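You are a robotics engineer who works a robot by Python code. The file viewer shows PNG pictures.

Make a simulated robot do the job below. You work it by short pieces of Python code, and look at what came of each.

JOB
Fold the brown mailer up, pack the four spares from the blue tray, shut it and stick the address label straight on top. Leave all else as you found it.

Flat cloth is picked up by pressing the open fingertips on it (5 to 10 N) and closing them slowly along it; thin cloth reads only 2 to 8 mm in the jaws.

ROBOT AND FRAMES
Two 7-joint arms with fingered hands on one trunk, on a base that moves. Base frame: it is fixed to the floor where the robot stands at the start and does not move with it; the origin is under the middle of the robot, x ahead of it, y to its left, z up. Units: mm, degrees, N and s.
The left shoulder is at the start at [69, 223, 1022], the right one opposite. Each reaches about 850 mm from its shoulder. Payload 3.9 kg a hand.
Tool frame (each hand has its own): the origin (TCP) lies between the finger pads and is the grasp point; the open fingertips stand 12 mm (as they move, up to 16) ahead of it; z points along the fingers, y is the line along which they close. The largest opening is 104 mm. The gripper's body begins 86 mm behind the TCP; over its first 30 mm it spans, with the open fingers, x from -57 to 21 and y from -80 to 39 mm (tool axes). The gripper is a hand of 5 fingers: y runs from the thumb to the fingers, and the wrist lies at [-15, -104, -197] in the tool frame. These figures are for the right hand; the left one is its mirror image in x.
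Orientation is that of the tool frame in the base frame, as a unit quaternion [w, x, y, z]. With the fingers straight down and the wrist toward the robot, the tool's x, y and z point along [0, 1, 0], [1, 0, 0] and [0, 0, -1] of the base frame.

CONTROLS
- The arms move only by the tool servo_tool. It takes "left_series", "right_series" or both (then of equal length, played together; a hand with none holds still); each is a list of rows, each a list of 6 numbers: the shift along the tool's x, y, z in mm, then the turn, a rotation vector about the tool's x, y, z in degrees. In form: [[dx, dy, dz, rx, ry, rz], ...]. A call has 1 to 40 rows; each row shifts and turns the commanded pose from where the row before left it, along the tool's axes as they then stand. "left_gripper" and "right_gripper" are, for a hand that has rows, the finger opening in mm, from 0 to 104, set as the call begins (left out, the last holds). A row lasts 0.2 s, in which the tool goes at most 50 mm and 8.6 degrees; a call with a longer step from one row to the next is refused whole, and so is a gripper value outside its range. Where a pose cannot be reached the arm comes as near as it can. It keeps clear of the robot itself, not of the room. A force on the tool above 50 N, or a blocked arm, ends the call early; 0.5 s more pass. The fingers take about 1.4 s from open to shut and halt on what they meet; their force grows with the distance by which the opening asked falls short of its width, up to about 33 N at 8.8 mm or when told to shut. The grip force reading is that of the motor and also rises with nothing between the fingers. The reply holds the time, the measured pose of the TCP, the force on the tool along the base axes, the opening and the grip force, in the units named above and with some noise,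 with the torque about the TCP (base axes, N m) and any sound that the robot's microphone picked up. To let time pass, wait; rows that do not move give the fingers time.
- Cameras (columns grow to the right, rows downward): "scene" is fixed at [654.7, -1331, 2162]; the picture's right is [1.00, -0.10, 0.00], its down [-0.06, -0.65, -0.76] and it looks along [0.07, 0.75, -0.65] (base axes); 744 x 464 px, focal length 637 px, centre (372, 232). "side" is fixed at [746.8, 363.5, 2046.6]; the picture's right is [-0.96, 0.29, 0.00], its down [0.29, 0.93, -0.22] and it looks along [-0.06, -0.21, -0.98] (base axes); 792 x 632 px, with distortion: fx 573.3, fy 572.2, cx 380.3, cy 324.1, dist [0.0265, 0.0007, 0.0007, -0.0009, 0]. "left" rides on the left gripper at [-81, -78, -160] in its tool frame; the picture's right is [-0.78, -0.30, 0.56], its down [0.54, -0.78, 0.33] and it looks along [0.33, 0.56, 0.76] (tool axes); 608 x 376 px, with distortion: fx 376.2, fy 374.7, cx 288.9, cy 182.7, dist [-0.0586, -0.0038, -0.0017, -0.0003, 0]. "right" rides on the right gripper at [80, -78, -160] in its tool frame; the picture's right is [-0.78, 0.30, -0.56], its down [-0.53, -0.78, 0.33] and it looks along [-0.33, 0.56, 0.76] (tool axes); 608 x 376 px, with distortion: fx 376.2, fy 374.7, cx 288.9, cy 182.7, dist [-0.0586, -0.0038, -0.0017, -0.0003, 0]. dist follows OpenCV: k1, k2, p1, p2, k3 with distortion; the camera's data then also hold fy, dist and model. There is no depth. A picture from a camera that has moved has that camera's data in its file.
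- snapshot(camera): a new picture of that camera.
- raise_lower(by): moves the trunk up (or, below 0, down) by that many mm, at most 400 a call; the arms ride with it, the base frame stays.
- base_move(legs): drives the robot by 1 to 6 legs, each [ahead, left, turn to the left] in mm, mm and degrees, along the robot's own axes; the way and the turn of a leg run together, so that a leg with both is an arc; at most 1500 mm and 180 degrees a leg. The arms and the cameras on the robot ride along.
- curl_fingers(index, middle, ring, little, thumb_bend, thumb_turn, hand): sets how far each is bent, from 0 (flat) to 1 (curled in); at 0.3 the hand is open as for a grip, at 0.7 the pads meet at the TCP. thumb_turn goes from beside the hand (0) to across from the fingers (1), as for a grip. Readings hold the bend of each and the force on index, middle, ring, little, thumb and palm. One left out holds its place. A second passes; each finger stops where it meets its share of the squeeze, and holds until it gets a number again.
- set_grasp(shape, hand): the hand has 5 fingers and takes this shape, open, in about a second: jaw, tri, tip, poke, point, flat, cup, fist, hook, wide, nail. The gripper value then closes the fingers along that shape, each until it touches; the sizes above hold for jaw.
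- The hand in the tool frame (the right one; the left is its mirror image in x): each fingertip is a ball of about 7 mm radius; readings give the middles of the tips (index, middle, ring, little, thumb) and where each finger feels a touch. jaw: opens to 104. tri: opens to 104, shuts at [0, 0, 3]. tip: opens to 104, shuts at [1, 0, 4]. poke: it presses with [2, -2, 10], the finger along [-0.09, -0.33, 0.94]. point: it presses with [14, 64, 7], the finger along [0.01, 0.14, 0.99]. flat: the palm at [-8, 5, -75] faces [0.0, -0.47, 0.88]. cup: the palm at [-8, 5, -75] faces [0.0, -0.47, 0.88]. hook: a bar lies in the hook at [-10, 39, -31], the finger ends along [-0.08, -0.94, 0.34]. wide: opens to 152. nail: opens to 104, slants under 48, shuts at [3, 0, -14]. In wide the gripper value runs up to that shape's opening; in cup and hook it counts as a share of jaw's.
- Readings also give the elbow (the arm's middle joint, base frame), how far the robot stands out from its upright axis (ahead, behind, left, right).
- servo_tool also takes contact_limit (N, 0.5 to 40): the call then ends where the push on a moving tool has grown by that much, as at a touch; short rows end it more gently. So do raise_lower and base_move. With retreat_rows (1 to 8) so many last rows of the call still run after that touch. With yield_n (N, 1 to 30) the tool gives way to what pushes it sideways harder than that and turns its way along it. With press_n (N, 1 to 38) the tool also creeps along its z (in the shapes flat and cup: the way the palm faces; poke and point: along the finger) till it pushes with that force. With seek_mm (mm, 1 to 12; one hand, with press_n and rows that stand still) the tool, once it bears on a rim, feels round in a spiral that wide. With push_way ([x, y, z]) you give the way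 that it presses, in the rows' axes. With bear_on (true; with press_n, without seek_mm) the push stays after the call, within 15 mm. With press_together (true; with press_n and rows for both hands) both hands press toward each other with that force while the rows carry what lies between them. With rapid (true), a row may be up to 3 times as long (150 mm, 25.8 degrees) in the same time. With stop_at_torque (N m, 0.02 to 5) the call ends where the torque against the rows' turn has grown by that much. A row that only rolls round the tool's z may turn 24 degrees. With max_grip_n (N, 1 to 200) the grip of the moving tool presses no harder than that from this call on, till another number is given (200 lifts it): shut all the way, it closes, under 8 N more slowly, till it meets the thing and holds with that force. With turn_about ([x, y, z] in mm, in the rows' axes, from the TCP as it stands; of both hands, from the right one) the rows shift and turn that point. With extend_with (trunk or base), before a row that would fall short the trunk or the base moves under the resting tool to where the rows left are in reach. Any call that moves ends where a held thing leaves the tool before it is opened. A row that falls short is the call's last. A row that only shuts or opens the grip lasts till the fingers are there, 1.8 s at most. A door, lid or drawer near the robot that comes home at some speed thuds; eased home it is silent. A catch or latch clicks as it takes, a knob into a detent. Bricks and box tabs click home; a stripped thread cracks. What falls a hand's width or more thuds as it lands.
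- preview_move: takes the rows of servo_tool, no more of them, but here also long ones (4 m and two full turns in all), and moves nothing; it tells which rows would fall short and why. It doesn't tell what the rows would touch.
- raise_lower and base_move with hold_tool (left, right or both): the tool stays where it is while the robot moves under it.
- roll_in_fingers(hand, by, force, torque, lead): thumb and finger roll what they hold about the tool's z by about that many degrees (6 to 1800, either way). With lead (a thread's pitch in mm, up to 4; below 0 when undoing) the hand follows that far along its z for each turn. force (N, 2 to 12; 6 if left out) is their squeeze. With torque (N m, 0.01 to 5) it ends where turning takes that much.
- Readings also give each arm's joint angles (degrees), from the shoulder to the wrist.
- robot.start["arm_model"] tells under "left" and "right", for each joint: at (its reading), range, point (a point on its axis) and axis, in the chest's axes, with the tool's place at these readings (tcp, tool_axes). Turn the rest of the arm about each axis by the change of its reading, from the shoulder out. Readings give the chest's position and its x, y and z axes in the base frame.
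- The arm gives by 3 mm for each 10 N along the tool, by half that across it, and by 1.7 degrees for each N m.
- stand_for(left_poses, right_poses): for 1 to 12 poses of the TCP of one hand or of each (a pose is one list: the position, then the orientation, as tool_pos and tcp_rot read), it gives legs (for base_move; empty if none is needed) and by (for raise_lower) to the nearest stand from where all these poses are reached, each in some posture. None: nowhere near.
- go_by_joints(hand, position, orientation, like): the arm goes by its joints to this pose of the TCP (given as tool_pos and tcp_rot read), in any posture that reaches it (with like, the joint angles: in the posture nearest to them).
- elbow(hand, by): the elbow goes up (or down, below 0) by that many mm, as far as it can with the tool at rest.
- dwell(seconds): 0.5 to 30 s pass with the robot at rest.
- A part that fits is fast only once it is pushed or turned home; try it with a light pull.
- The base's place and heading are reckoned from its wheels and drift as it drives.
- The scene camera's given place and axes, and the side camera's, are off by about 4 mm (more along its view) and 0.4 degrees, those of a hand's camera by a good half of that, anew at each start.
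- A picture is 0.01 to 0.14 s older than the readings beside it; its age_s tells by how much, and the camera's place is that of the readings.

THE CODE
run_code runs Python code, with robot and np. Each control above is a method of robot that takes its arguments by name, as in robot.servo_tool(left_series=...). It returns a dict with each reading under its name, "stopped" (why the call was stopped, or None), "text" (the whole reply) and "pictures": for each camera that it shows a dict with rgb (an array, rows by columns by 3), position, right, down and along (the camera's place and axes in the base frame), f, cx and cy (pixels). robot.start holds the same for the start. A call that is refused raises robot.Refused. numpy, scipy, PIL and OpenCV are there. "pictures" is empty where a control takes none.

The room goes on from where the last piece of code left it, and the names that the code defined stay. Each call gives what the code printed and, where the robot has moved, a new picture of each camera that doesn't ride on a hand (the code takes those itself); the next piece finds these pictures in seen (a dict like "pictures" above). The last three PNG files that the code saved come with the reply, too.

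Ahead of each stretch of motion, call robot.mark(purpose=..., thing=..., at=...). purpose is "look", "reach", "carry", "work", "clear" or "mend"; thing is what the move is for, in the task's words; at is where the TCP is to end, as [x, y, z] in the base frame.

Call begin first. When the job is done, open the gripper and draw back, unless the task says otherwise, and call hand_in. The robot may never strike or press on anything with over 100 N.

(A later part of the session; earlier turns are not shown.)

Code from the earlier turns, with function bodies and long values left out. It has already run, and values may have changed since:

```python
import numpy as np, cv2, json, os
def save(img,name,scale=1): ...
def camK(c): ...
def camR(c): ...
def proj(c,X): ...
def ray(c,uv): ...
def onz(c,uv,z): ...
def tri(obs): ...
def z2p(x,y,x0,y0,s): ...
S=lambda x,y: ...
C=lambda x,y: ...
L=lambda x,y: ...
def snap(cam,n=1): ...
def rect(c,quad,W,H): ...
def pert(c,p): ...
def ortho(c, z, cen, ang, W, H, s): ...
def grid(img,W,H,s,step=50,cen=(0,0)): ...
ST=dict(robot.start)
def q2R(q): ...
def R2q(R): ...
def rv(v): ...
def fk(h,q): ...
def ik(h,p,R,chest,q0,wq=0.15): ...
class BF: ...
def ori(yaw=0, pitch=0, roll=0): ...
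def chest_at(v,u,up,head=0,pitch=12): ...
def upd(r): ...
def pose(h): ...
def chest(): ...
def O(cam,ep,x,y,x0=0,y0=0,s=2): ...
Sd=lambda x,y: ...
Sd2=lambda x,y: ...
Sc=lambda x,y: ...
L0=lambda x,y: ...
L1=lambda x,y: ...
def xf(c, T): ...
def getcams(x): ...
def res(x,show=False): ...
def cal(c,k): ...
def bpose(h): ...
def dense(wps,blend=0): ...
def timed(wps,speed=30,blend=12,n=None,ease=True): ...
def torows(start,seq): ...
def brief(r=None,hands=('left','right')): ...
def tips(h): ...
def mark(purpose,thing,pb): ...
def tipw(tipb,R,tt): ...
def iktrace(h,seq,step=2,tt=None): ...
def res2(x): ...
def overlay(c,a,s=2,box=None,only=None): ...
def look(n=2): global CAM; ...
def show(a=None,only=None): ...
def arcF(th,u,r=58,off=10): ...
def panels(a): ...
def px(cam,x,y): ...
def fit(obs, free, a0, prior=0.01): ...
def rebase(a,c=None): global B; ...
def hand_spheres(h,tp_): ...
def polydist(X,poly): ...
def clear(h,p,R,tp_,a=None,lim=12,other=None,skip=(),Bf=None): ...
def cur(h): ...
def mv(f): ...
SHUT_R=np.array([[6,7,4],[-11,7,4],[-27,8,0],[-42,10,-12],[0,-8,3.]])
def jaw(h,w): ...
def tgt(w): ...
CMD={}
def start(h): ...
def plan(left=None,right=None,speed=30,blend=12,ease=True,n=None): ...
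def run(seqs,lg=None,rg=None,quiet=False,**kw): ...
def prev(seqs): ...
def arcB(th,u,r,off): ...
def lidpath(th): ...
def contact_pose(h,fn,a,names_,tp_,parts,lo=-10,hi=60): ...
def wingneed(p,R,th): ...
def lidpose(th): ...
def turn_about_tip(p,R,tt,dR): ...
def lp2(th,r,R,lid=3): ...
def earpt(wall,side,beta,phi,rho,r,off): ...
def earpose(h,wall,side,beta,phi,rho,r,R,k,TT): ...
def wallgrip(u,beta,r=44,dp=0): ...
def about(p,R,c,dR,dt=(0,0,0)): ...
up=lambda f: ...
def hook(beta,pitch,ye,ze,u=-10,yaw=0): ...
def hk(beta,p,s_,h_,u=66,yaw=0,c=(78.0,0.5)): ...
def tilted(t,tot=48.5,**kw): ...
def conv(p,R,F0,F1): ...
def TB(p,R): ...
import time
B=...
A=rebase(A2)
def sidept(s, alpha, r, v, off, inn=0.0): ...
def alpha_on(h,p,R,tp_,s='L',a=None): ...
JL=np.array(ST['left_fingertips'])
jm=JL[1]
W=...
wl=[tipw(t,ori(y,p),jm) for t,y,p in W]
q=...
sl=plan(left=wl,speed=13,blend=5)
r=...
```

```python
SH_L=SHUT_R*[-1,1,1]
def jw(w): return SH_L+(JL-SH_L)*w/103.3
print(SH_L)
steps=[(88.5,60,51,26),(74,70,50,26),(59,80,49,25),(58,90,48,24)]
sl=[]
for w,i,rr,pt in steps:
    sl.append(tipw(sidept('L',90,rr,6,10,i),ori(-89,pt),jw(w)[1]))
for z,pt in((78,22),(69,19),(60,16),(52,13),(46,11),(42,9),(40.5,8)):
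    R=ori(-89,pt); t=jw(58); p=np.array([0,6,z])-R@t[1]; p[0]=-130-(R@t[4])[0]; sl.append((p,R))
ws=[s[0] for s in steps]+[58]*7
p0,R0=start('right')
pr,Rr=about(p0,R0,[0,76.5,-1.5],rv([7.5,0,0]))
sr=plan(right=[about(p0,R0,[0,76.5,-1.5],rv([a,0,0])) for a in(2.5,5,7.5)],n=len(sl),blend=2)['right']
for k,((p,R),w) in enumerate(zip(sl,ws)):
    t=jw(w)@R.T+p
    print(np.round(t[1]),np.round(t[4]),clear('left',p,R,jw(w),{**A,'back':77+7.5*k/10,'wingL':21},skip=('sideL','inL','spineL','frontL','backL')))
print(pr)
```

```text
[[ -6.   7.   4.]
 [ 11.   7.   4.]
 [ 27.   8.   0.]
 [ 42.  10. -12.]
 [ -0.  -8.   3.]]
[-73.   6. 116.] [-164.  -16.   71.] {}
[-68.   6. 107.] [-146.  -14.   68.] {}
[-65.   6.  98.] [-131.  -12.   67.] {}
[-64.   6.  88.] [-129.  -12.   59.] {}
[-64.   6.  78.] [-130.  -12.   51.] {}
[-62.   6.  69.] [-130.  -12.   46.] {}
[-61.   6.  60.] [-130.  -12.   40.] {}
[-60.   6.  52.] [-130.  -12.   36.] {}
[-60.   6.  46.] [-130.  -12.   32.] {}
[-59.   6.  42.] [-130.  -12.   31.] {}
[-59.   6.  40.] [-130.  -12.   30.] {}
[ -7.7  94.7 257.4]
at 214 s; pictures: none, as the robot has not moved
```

```python
if prev({'left':sl,'right':sr}):
    mark('work','left inner flap of the mailer',sl[-1][0])
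    r=run({'left':sl,'right':sr},lg=58)
    A.update(inL=137,spL=15,back=85,wingL=21)
    print(tips('left'))
    time.sleep(0.3); look(); show(A)
```

```text
every row is in reach
left off aim by [-1.5  7.5 41.9]
right off aim by [ 2.8 11.1 -1.2]
STOPPED: stopped in row 10 (left hand): the force on the tool passed its limit at 52 N (the readings are from after the stop); the commanded pose is now the measured one
  # left_touch: [-, [8.2, 41.5, 15.0], -, -, -]
  # right_touch: [[8.5, 11.6, 1.9], [-5.6, -1.4, -1.4], [-21.2, -17.8, -15.2], -, [2.5, 3.2, 0.4]]
  # left joints allow a turn about the tool's z of: [150.0, -110.0]
  # right joints allow a turn about the tool's z of: [150.0, -80.0]
  # stops so far: 1, the hardest at 52 N
  # stopped in row 10 (left hand): the force on the tool passed its limit at 52 N (the readings are from after the stop); the commanded pose is now the measured one
left p [-99.    1.6  80.6] F [-3.7 -0.5  8.6] w 61.8 ff [0.1, 8.4, 0.0, 0.1, 0.0, 0.1] q [ 28.  21. -22. 100.  76. -80. -51.]
right p [ -4.9 105.8 256.2] F [-2.4  0.4  2.7] w 0.2 ff [19.8, 8.1, 7.6, 0.0, 35.0, 0.0] q [ 76.  18. -51.  83.  66. -87.   3.]
[[ -63.4   -4.3   87.7]
 [ -57.8   13.7   87.1]
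 [ -65.1   28.7   93.2]
 [ -66.9   45.3  105.5]
 [-133.6    1.4   65.5]]
at 216 s; hardest force stop 52 N; pictures: scene, side, a.png, b.png, c.png
```

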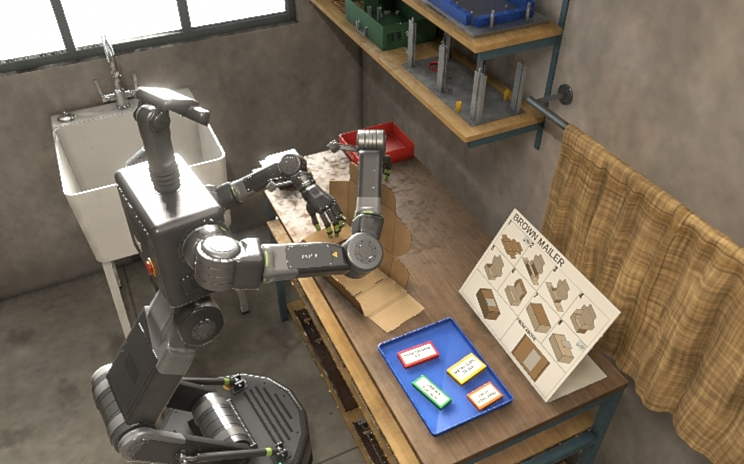

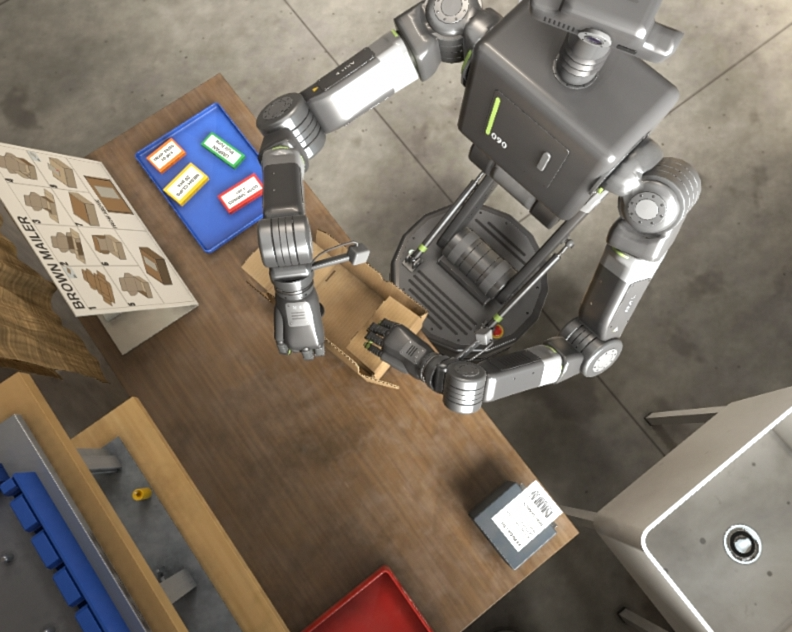

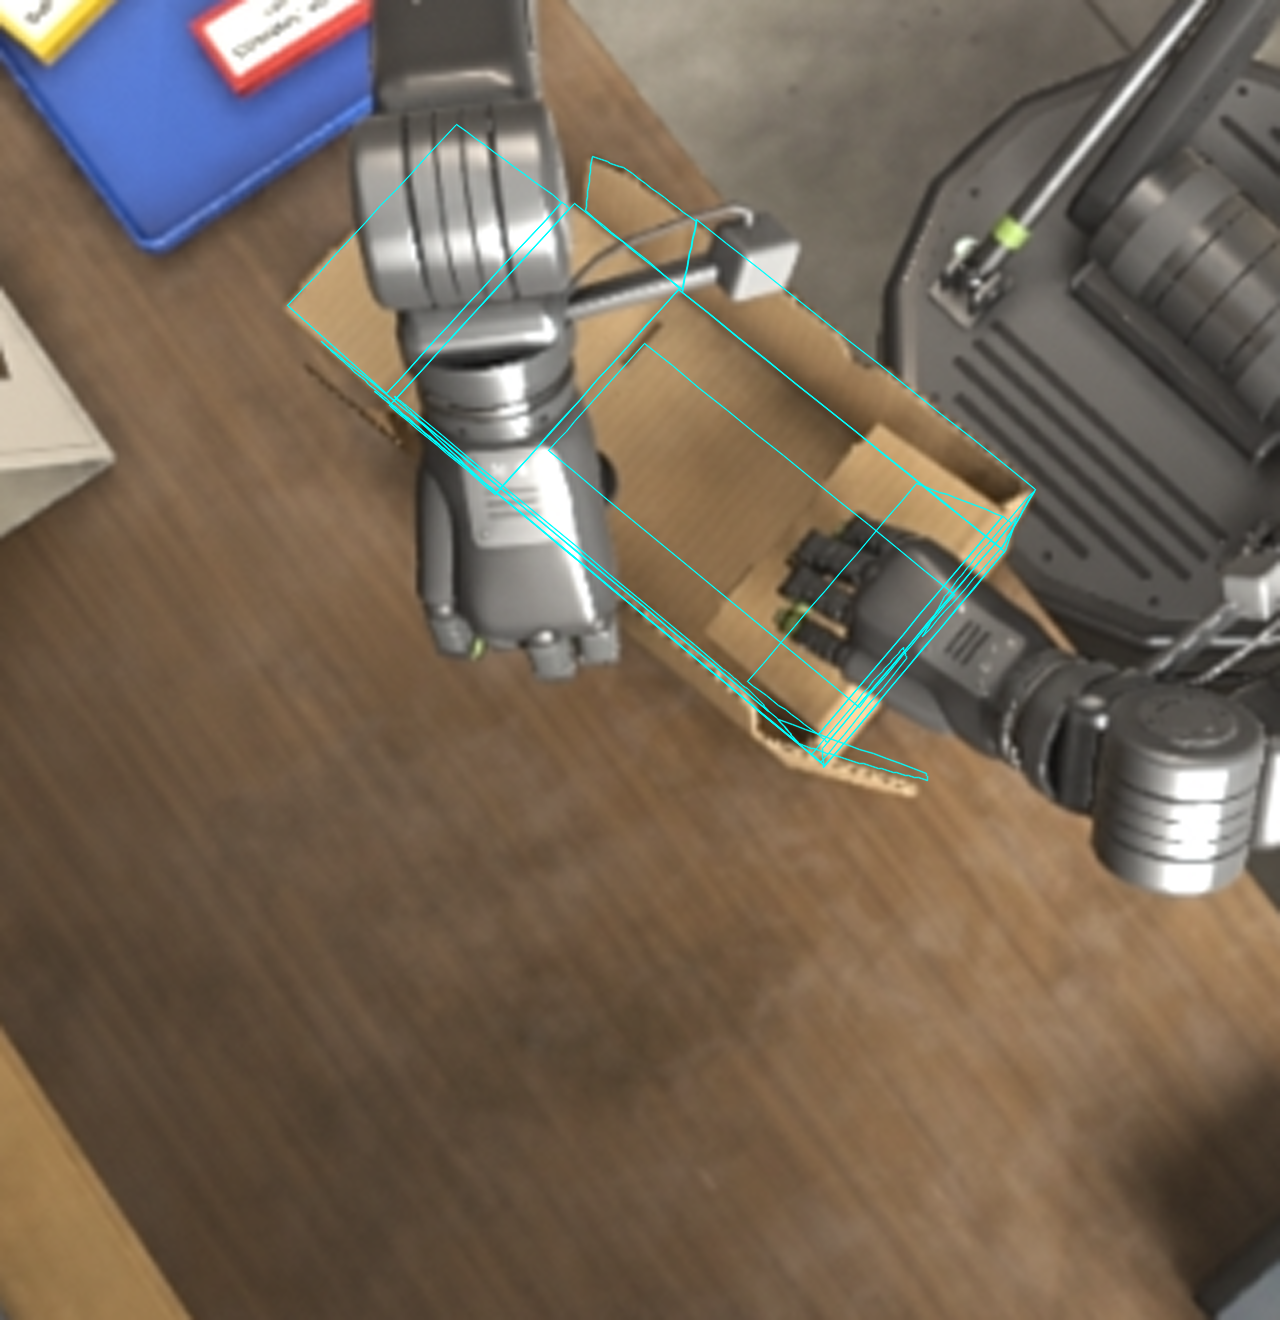

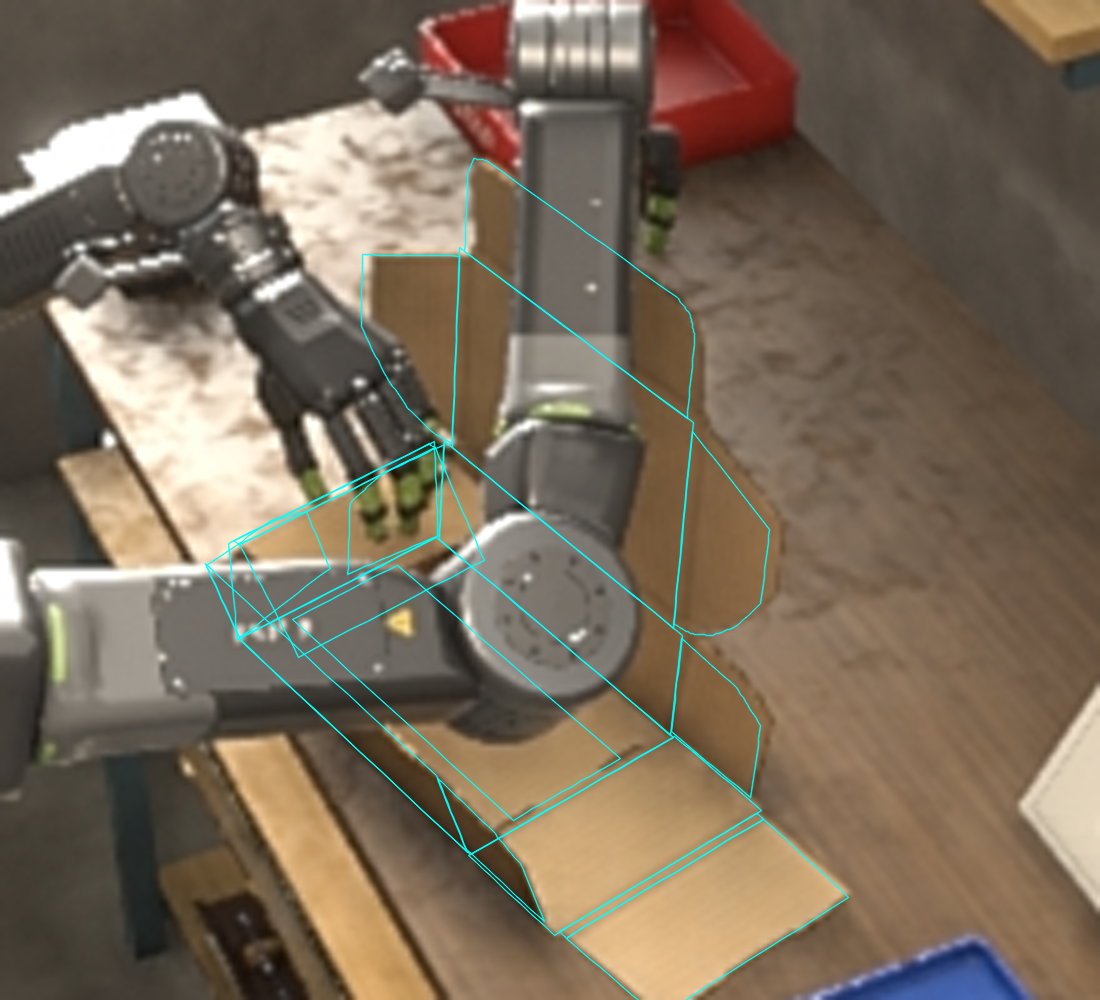

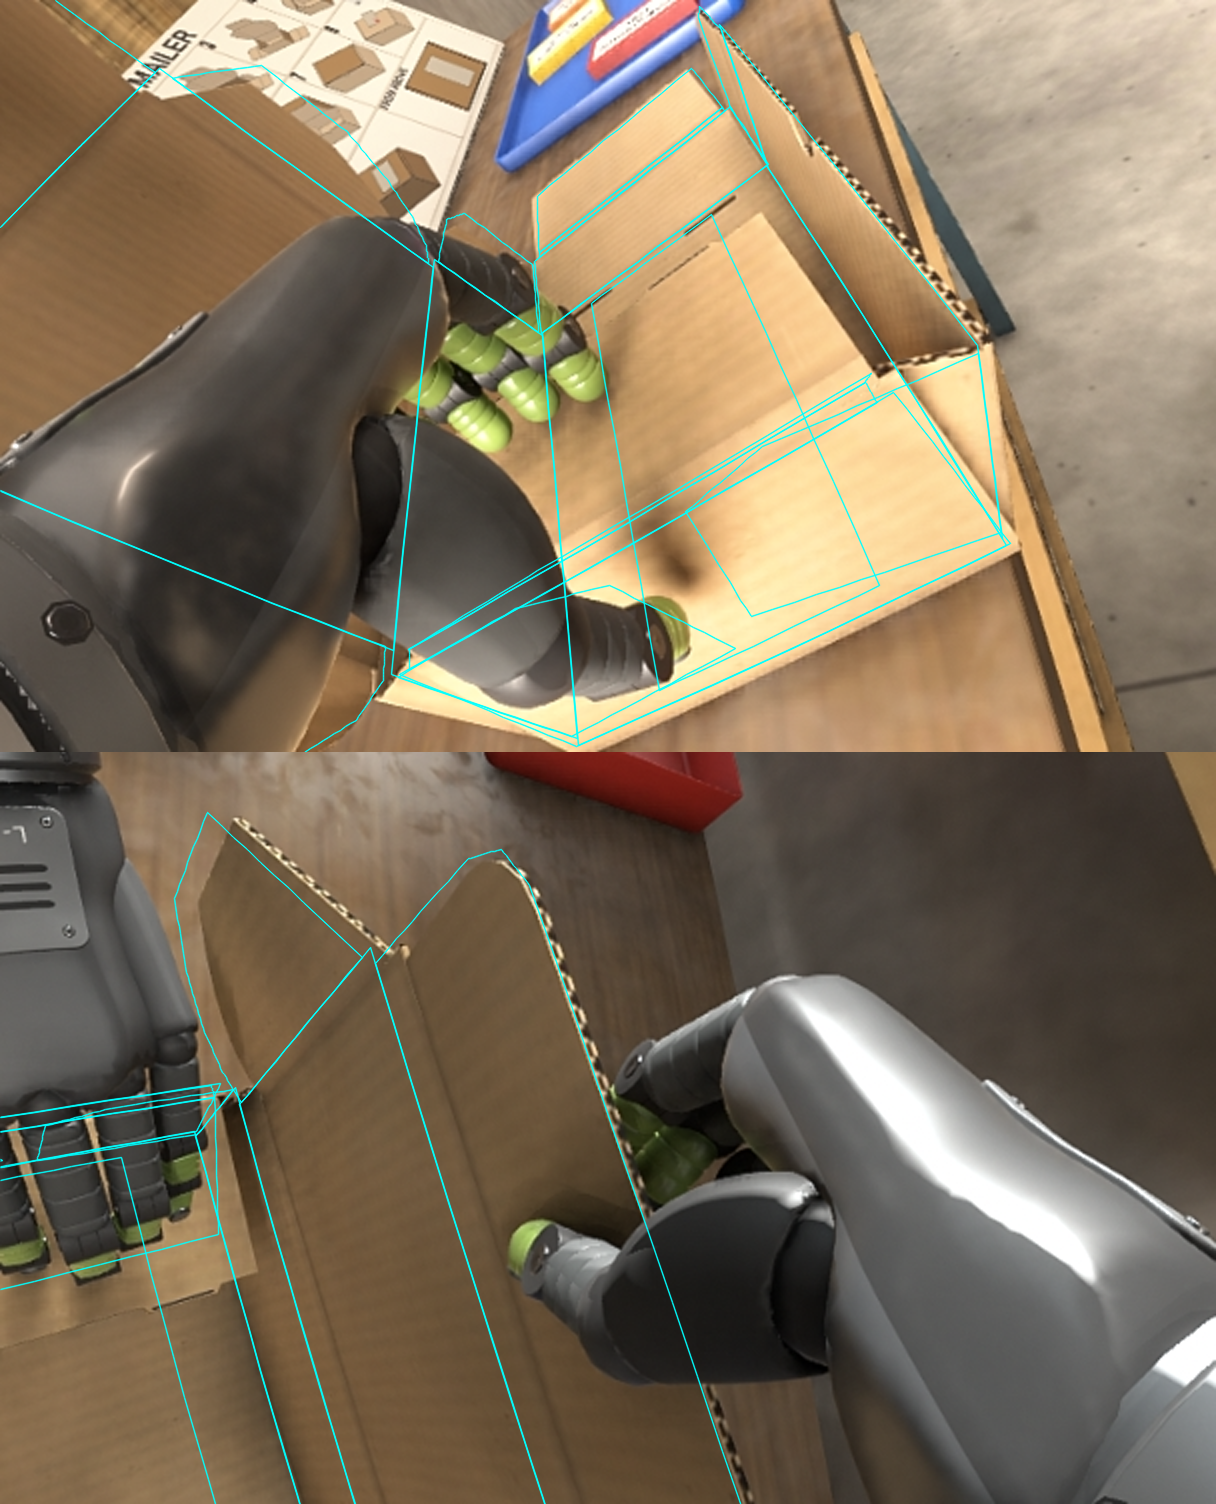

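```python
look(6)
A.update(inL=90,back=82,front=76)
def crop(cam,box,s,a=None,only=None):
    return overlay(CAM[cam],a,s,box,only)
save(crop('left',(370,90,520,290),6),'a.png')
save(crop('left',(150,280,310,376),7),'b.png')
save(np.hstack([crop('right',(70,140,150,280),7),crop('side',(360,300,440,398),10)]),'c.png')
brief()
```

```text
left p [-99.    1.6  80.6] F [-3.7 -0.5  8.6] w 61.8 ff [0.1, 8.4, 0.0, 0.1, 0.0, 0.1] q [ 28.  21. -22. 100.  76. -80. -51.]
right p [ -4.9 105.8 256.2] F [-2.4  0.4  2.7] w 0.2 ff [19.8, 8.1, 7.6, 0.0, 35.0, 0.0] q [ 76.  18. -51.  83.  66. -87.   3.]
at 216 s; pictures: a.png, b.png, c.png
```

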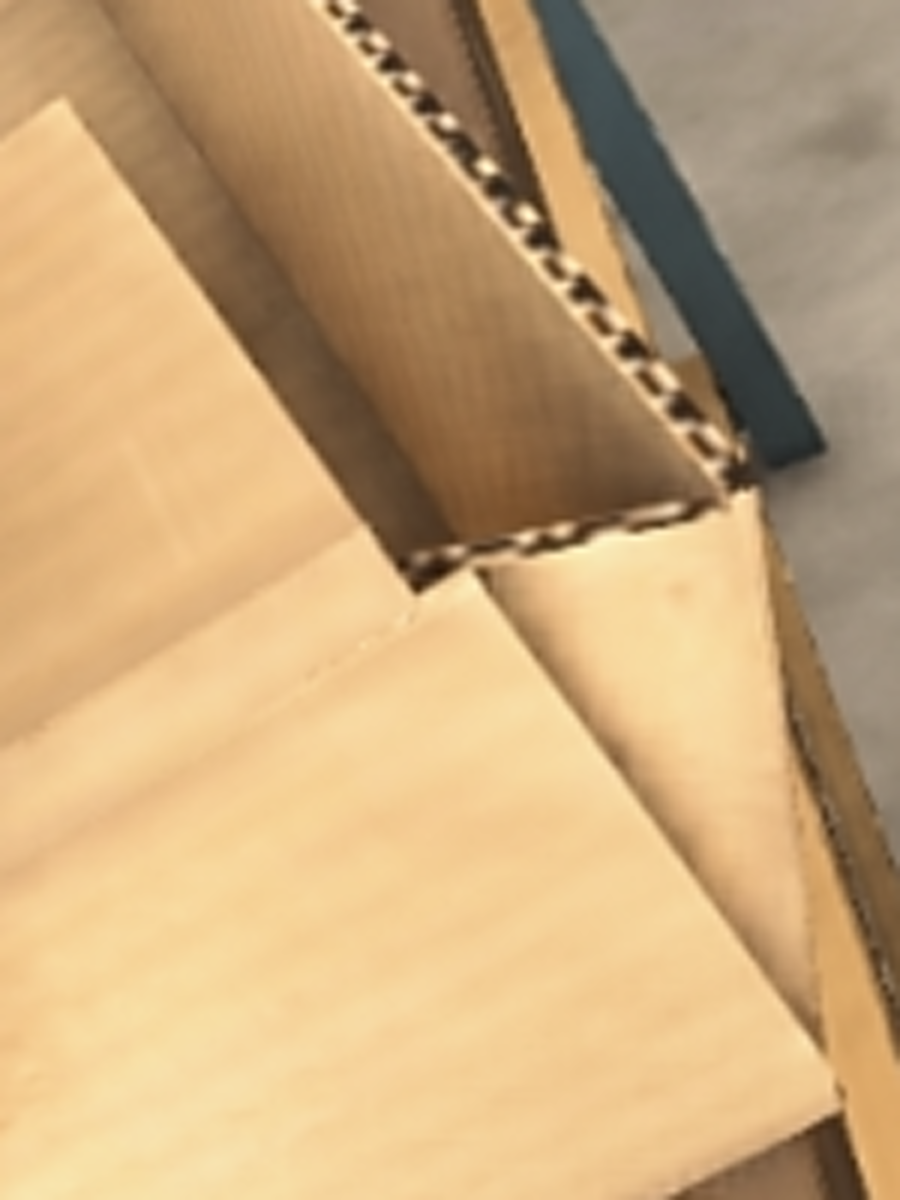

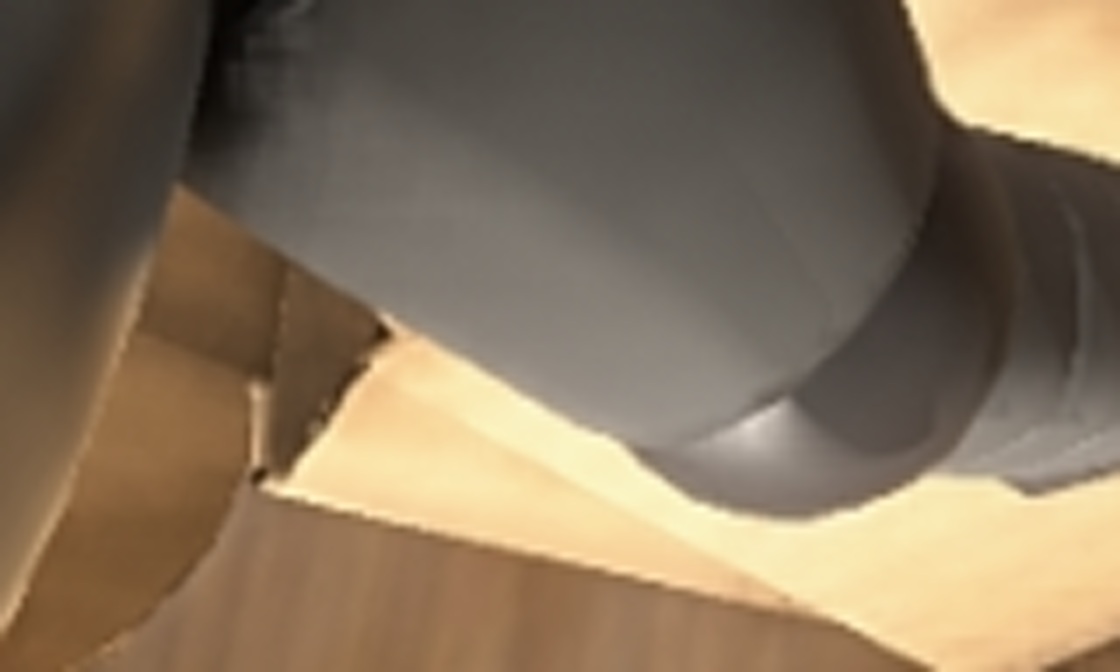

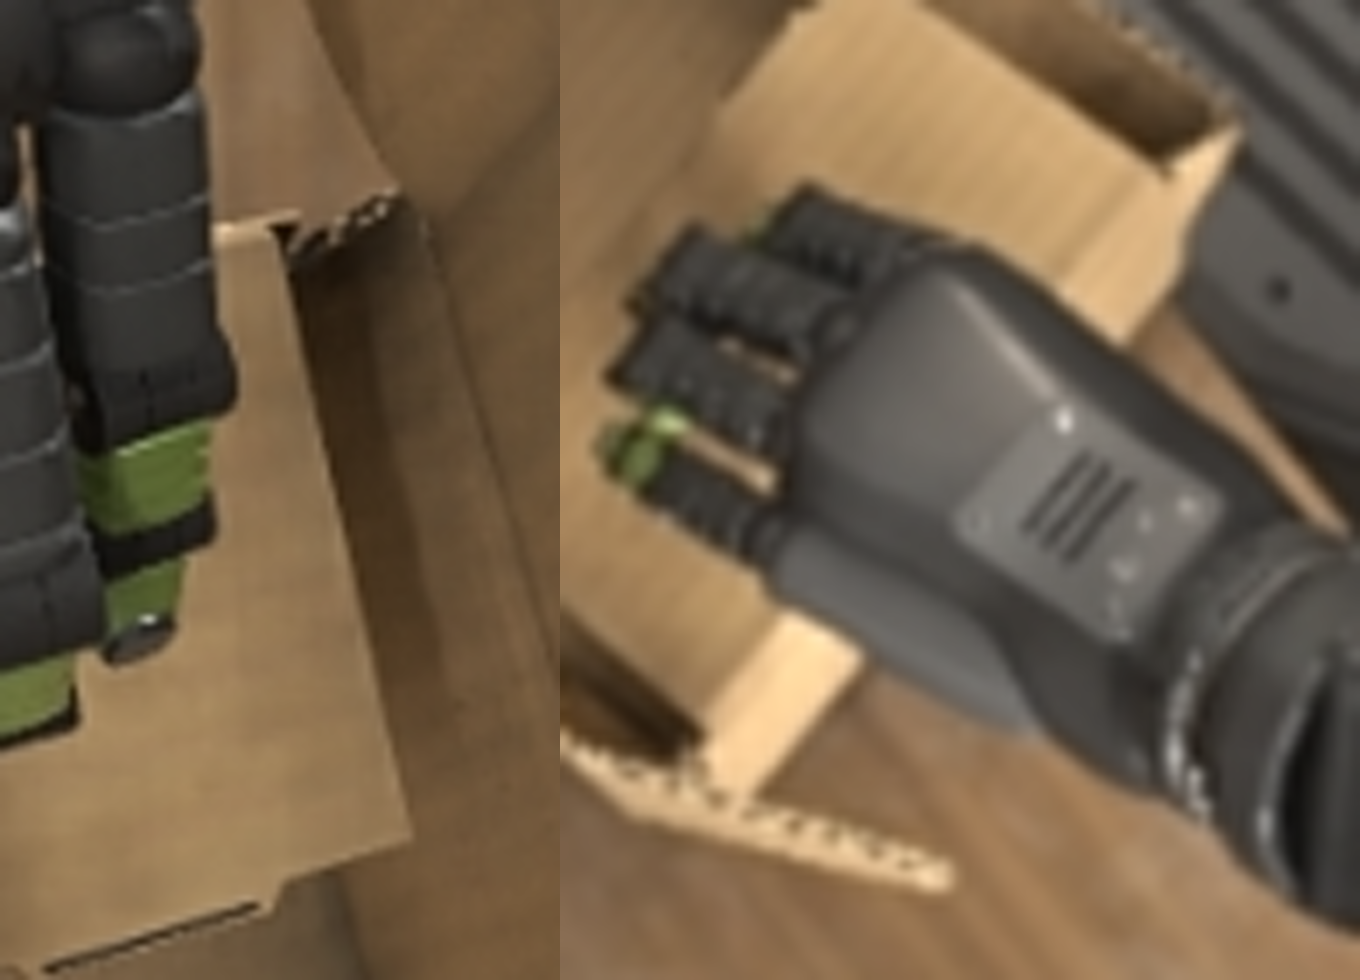

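```python
print(np.array(ST['left_fingertips']))
def jw(w,h='left'):
    t=w/103.3; o=SH_L+(JL-SH_L)*t; o[:4,2]+=3.6*4*t*(1-t); o[4,2]+=2*4*t*(1-t)
    return o if h=='left' else o*[-1,1,1]
print(jw(61.8))
A.update(inL=90,spL=20,back=82,front=76,frontL=100,backL=98)
K=[(76,(-59,12,90),-87,16),(91,(-60,6,90),-82,15),(104,(-61,-2,90),-75,14),(104,(-62,-10,90),-67,13),(104,(-62,-17,90),-59,12),(104,(-63,-22,90),-51,12),(104,(-63,-24,90),-43,13),(104,(-63,-24,90),-36,14),(104,(-63,-24,90),-30,15),(104,(-63,-24,90),-26,16),(104,(-63,-24,90),-24,17)]
sl=[tipw(t,ori(y,p),jw(w)[1]) for w,t,y,p in K]
p0,R0=start('right')
angs=np.array([0,0.3,0.8,1.6,2.7,3.9,5.1,6.3,7.3,7.9,8.2])
sr=[about(p0+[-1.5,0,-0.8],R0,[0,76.5,-1.5],rv([a,0,0])) for a in angs]
for k,((p,R),kk) in enumerate(zip(sl,K)):
    t=jw(kk[0])@R.T+p
    print(np.round(t[1]),np.round(t[4]),clear('left',p,R,jw(kk[0]),{**A,'back':82+angs[k],'wingL':21},skip=('inL','spineL'),other=('right',*sr[k],np.array(ST['right_fingertips']))))
print(sr[-1][0]); prev({'left':sl,'right':sr})
```

```text
[[ -6.4  35.9   4.7]
 [ 11.5  41.2   7.6]
 [ 26.7  36.4  -0.1]
 [ 43.7  38.9 -11.9]
 [  0.1 -37.6   3.1]]
[[ -6.   38.    6.9]
 [ 11.3  40.4   7. ]
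 [ 27.6  43.    1.9]
 [ 43.1  38.7 -13.5]
 [ -6.1 -35.    5.6]]
[-59.  12.  90.] [-144.  -11.   66.] {}
[-60.   6.  90.] [-157.  -28.   63.] {}
[-61.  -2.  90.] [-165.  -52.   61.] {}
[-62. -10.  90.] [-158.  -74.   63.] {}
[-62. -17.  90.] [-149.  -94.   65.] {}
[-63. -22.  90.] [-138. -111.   65.] {}
[-63. -24.  90.] [-125. -122.   63.] {}
[-63. -24.  90.] [-112. -128.   61.] {}
[-63. -24.  90.] [-100. -132.   59.] {}
[-63. -24.  90.] [ -93. -134.   57.] {}
[-63. -24.  90.] [ -88. -135.   55.] {}
[ -6.4  68.9 257. ]
every row is in reach
at 216 s; pictures: scene, side
```

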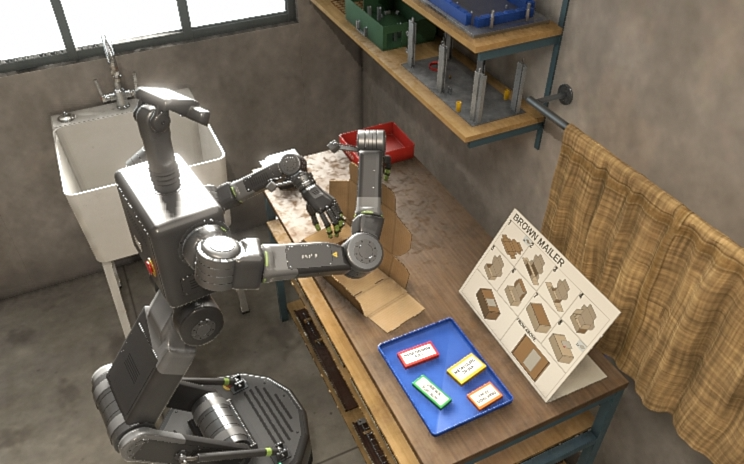

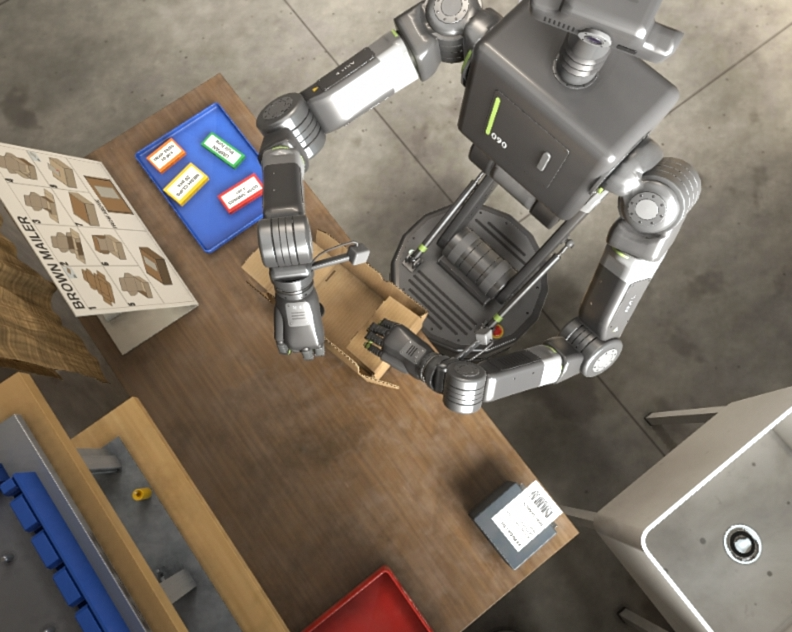

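```python
K=[(76,(-59,12,90),-87,16),(91,(-60,8,90),-82,15),(104,(-61,2,90),-75,14),(104,(-62,-4,90),-67,13),(104,(-62,-10,90),-59,12),(104,(-63,-14,90),-51,12),(104,(-63,-15,90),-43,13),(104,(-63,-15,90),-36,14),(104,(-63,-15,90),-31,15),(104,(-63,-15,90),-28,16),(104,(-63,-15,90),-27,17)]
sl=[tipw(t,ori(y,p),jw(w)[1]) for w,t,y,p in K]
mark('mend','front and back walls of the mailer',sl[-1][0])
r=run({'left':sl,'right':sr},lg=104)
print(tips('left'))
A.update(back=90)
time.sleep(0.3); look(); show(A)
```

```text
left off aim by [ 2.2 -1.5 -2.2]
right off aim by [-0.2 -2.9 -0.7]
  # left_touch: [-, [14.8, 61.0, 11.0], -, -, -]
  # right_touch: [[8.7, 12.1, 1.8], [-5.8, -2.2, -1.3], [-20.6, -18.2, -14.2], -, [1.9, 3.3, 1.4]]
  # left joints allow a turn about the tool's z of: [300.0, -30.0]
  # right joints allow a turn about the tool's z of: [180.0, -150.0]
  # stops so far: 1, the hardest at 52 N
left p [-78.5 -76.5  72.3] F [0.2 1.8 6.4] w 98.4 ff [0.0, 5.9, 0.0, 0.0, 0.1, 0.0] q [  4.  13. -39. 135.  -8. -79.  21.]
right p [ -6.6  66.  256.3] F [1.6 0.6 4.7] w 0.2 ff [20.7, 9.3, 6.5, 0.1, 35.5, 0.0] q [ 72.  24. -51. 100.  61. -86.  11.]
[[ -47.4  -28.3   86.4]
 [ -61.8  -20.1   86.1]
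 [ -76.6  -13.2   91. ]
 [ -95.7  -16.1  104.9]
 [-104.1 -127.3   53.5]]
at 219 s; pictures: scene, side, a.png, b.png, c.png
```

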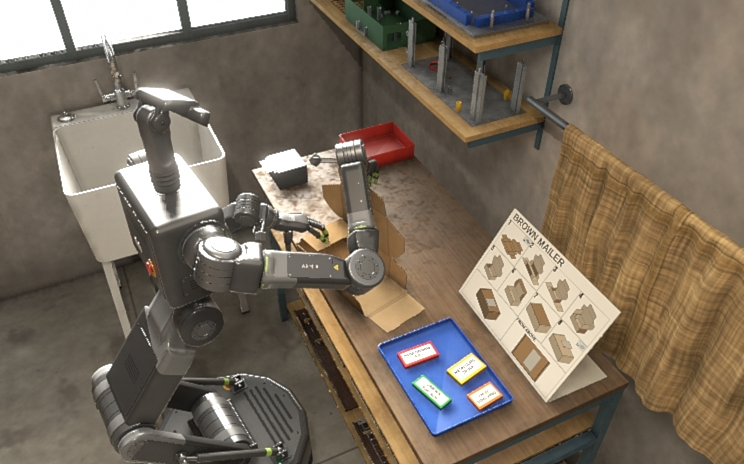

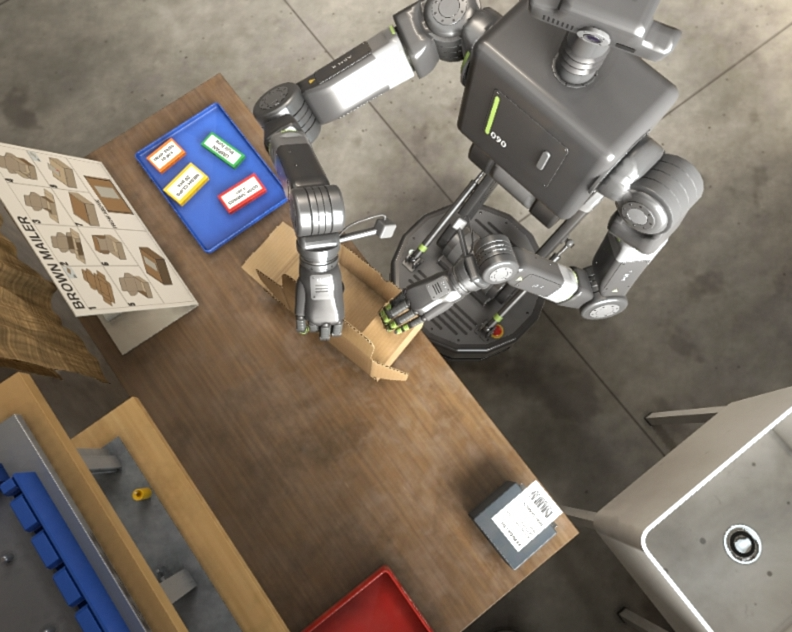

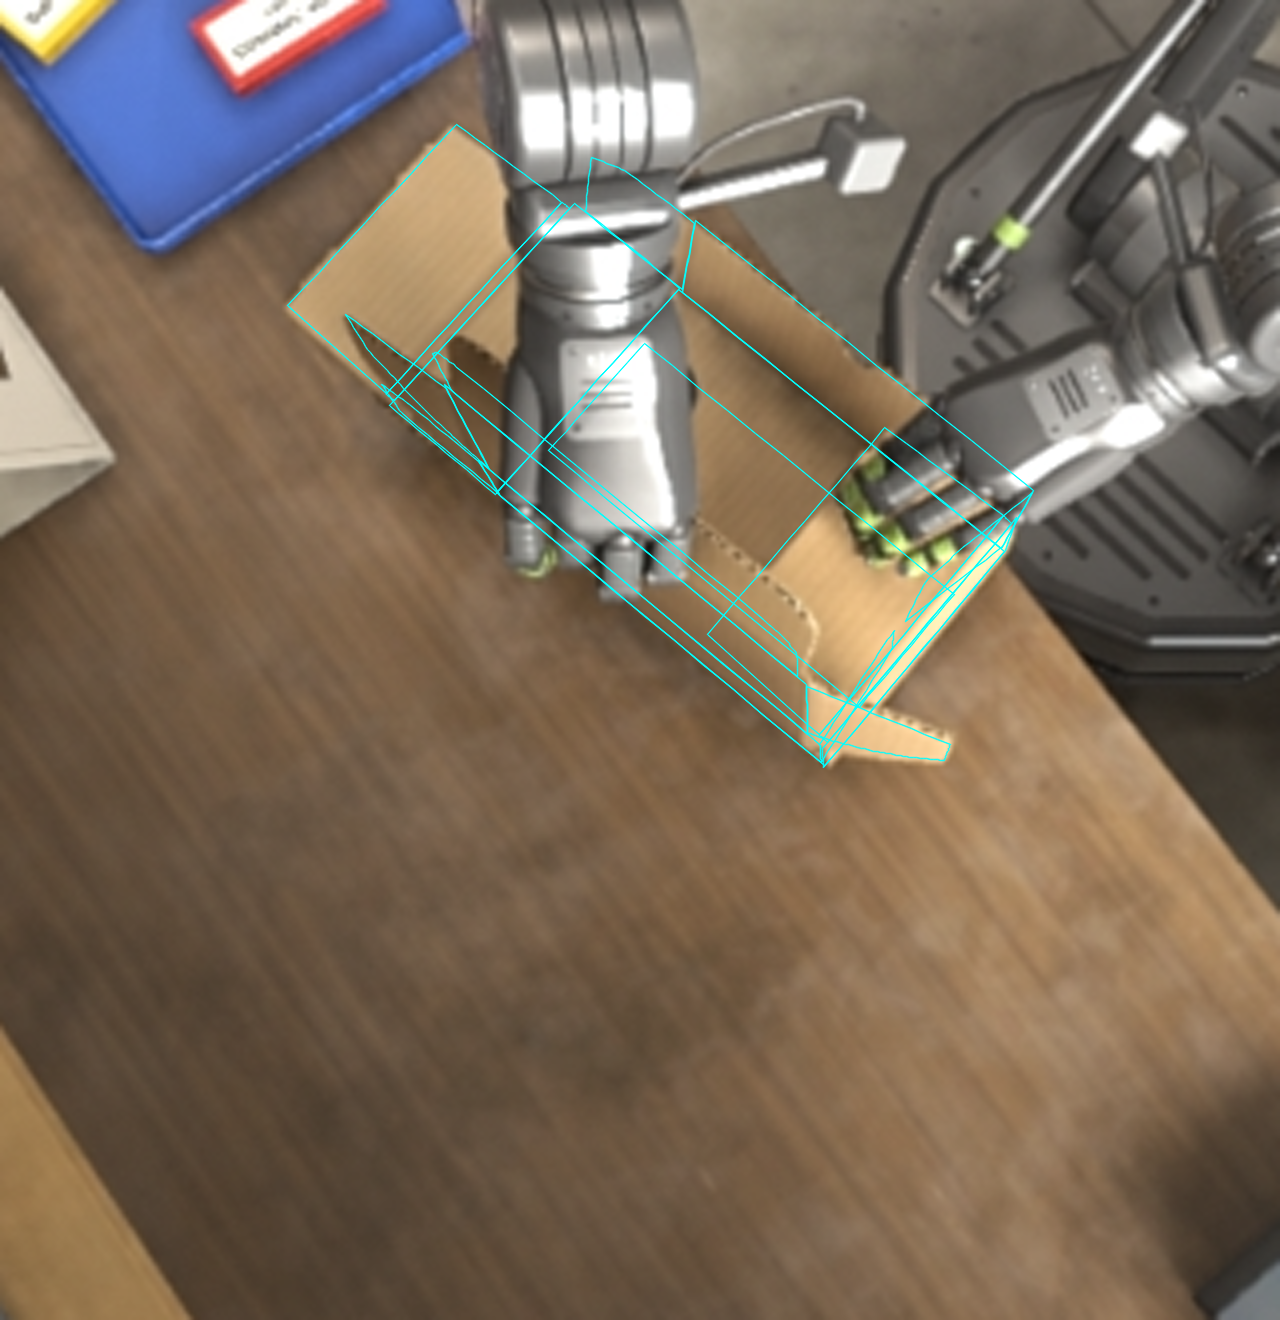

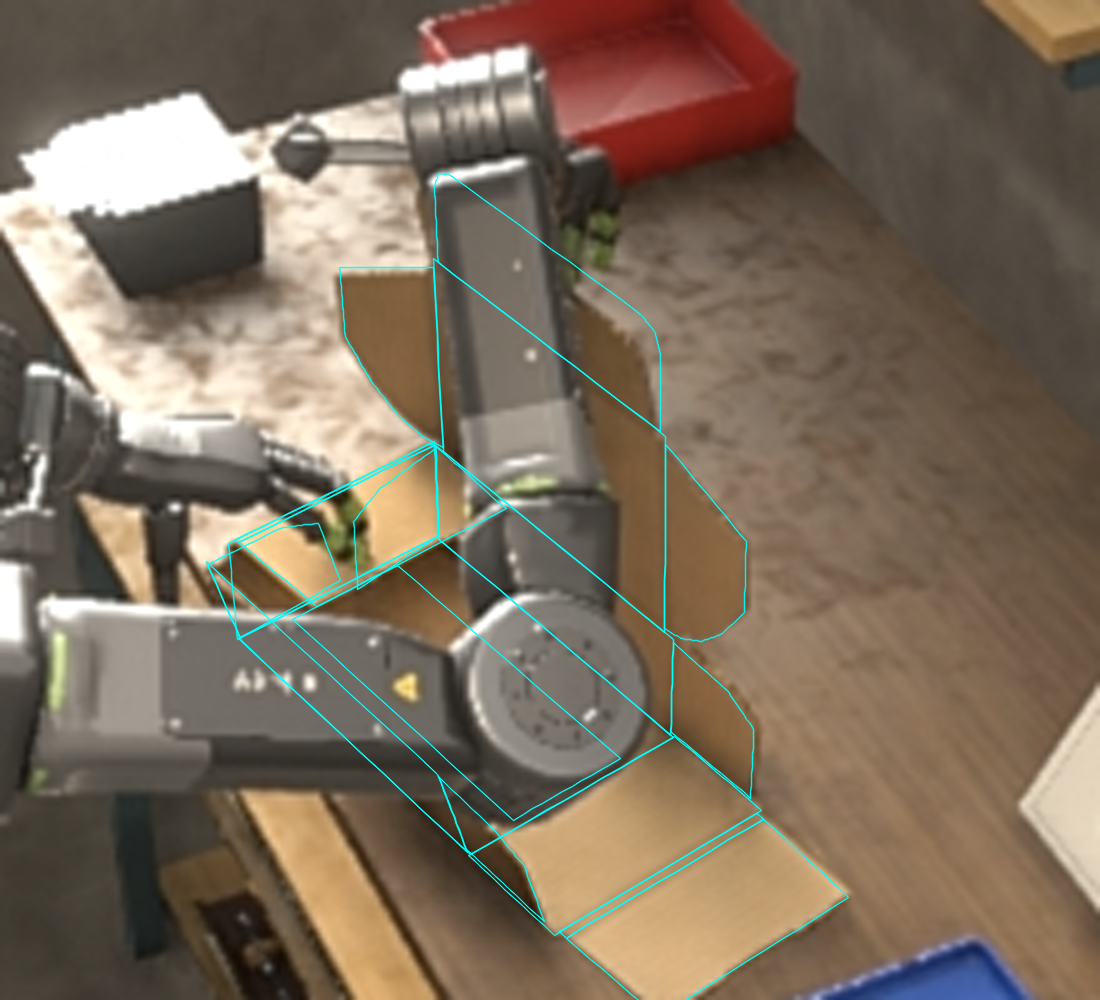

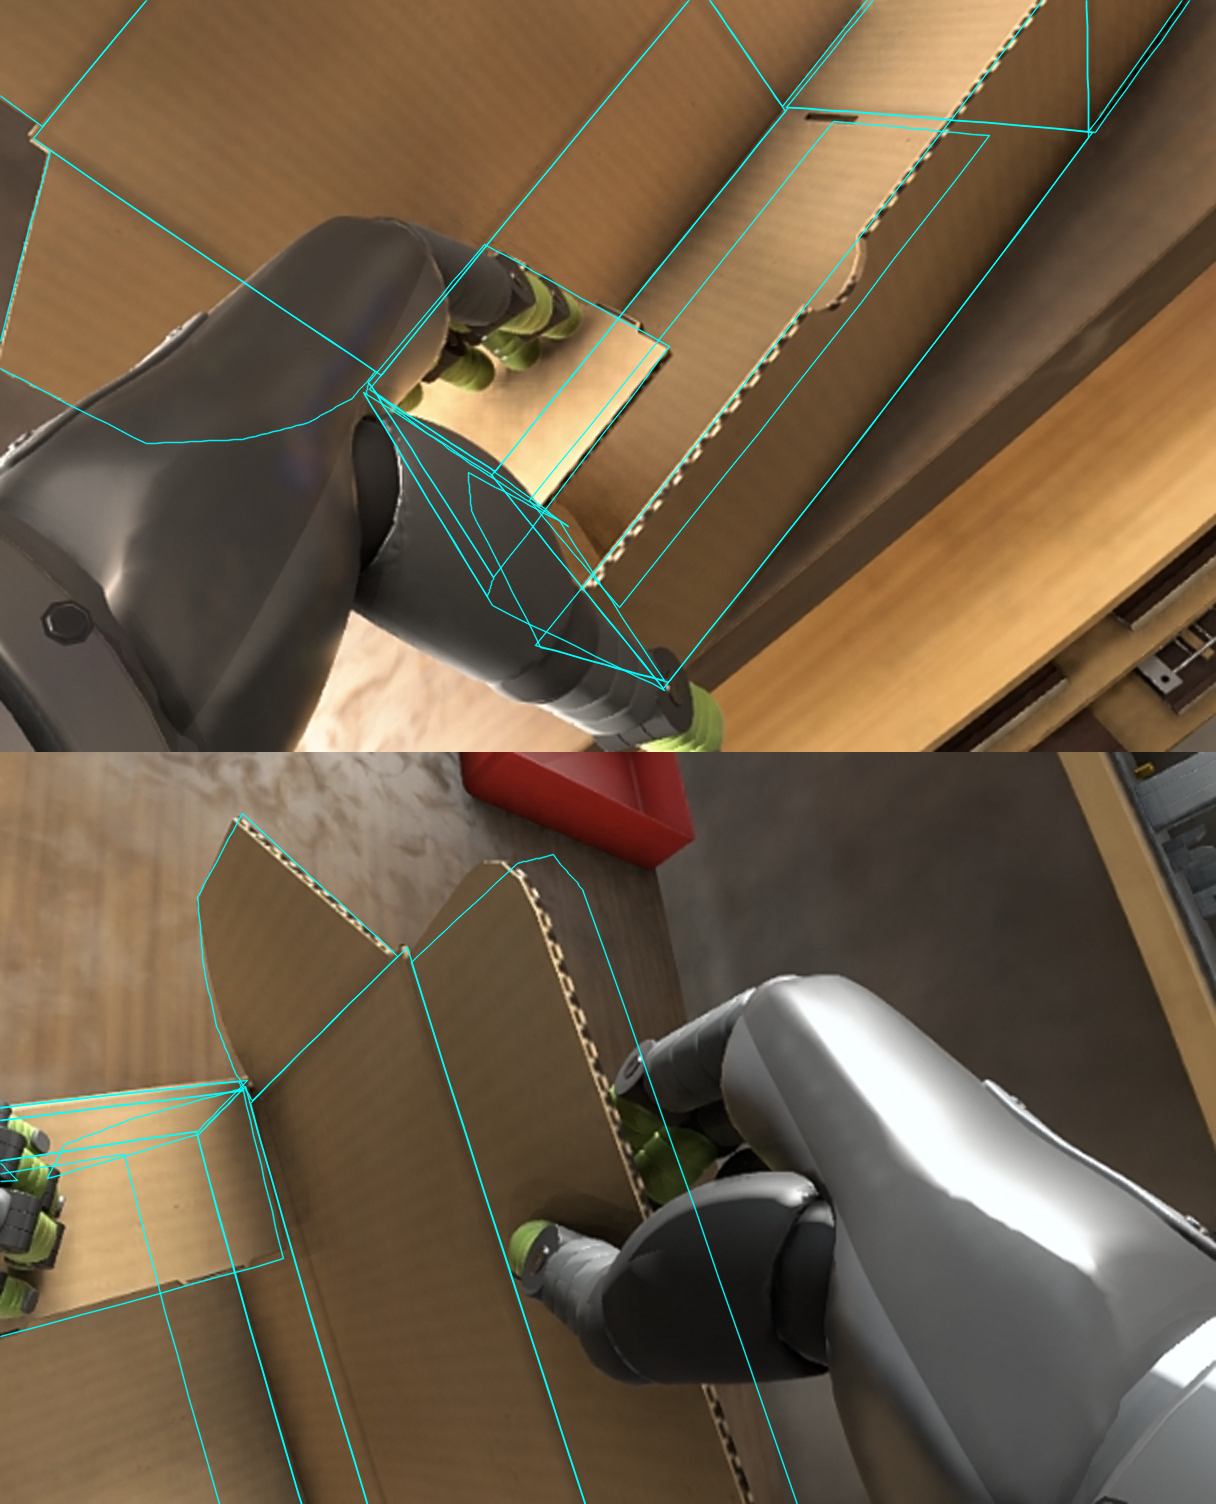

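```python
JW={0:SH_L.copy(),30:np.array([[-6,21.5,5.3],[11.3,23.5,6.8],[27,22,1],[43,24,-11],[0,-22.5,3.8]]),61.8:np.array([[-6.4,36.5,4.9],[11.5,40.5,7.3],[26.7,37,0],[43.7,38.9,-11.9],[0,-37.6,3.1]]),103.3:JL.copy()}
def jw(w,h='left'):
    ks=sorted(JW); o=np.array([[np.interp(w,ks,[JW[k][i,j] for k in ks]) for j in range(3)] for i in range(5)])
    return o if h=='left' else o*[-1,1,1]
CMD.pop('left',None)
K=[(89,(-63,-17,90),-27,19),(74,(-64,-15,91),-27,22),(66,(-65,-13.5,91),-27,24),(66,(-65,-12.5,91),-27,24)]
sl=[tipw(t,ori(y,p),jw(w)[1]) for w,t,y,p in K]
for (p,R),k in zip(sl,K): print(np.round(jw(k[0])@R.T+p)[[0,1,4]].tolist())
mark('mend','front wall of the mailer',sl[-1][0])
r=run({'left':sl},lg=66); brief(None,['right'])
print(tips('left'))
A.update(front=89)
time.sleep(0.3); look(); show(A)
```

```text
[[-49.0, -29.0, 90.0], [-63.0, -17.0, 90.0], [-91.0, -112.0, 57.0]]
[[-50.0, -27.0, 91.0], [-64.0, -15.0, 91.0], [-89.0, -96.0, 60.0]]
[[-51.0, -26.0, 91.0], [-65.0, -14.0, 91.0], [-89.0, -87.0, 61.0]]
[[-51.0, -25.0, 91.0], [-65.0, -12.0, 91.0], [-89.0, -86.0, 61.0]]
left off aim by [-0.3 -1.3 -4. ]
  # left_touch: [[-6.2, 29.6, 9.3], -, -, -, [2.0, -13.9, 4.1]]
  # right_touch: [[7.9, 13.0, 2.8], [-6.2, -1.5, -1.9], [-20.3, -18.0, -14.9], -, [1.5, 3.3, 1.0]]
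  # left joints allow a turn about the tool's z of: [310.0, -30.0]
  # stops so far: 1, the hardest at 52 N
left p [-74.1 -56.4  75.9] F [-1.1 -1.1  1. ] w 46.9 ff [1.1, 0.1, 0.1, 0.0, 2.3, 0.0] q [  4.  15. -38. 133.  -8. -69.  22.]
right p [ -6.9  66.2 257.8] F [2.  1.6 4.2] w 0.3 ff [21.7, 9.9, 4.8, 0.0, 35.0, 0.1] q [ 72.  24. -51. 100.  60. -86.  11.]
[[-54.7 -31.8  84.4]
 [-67.  -18.8  87.4]
 [-81.9 -12.7  91.4]
 [-97.8 -11.  101.2]
 [-80.9 -72.8  67.8]]
at 220 s; pictures: scene, side, a.png, b.png, c.png
```

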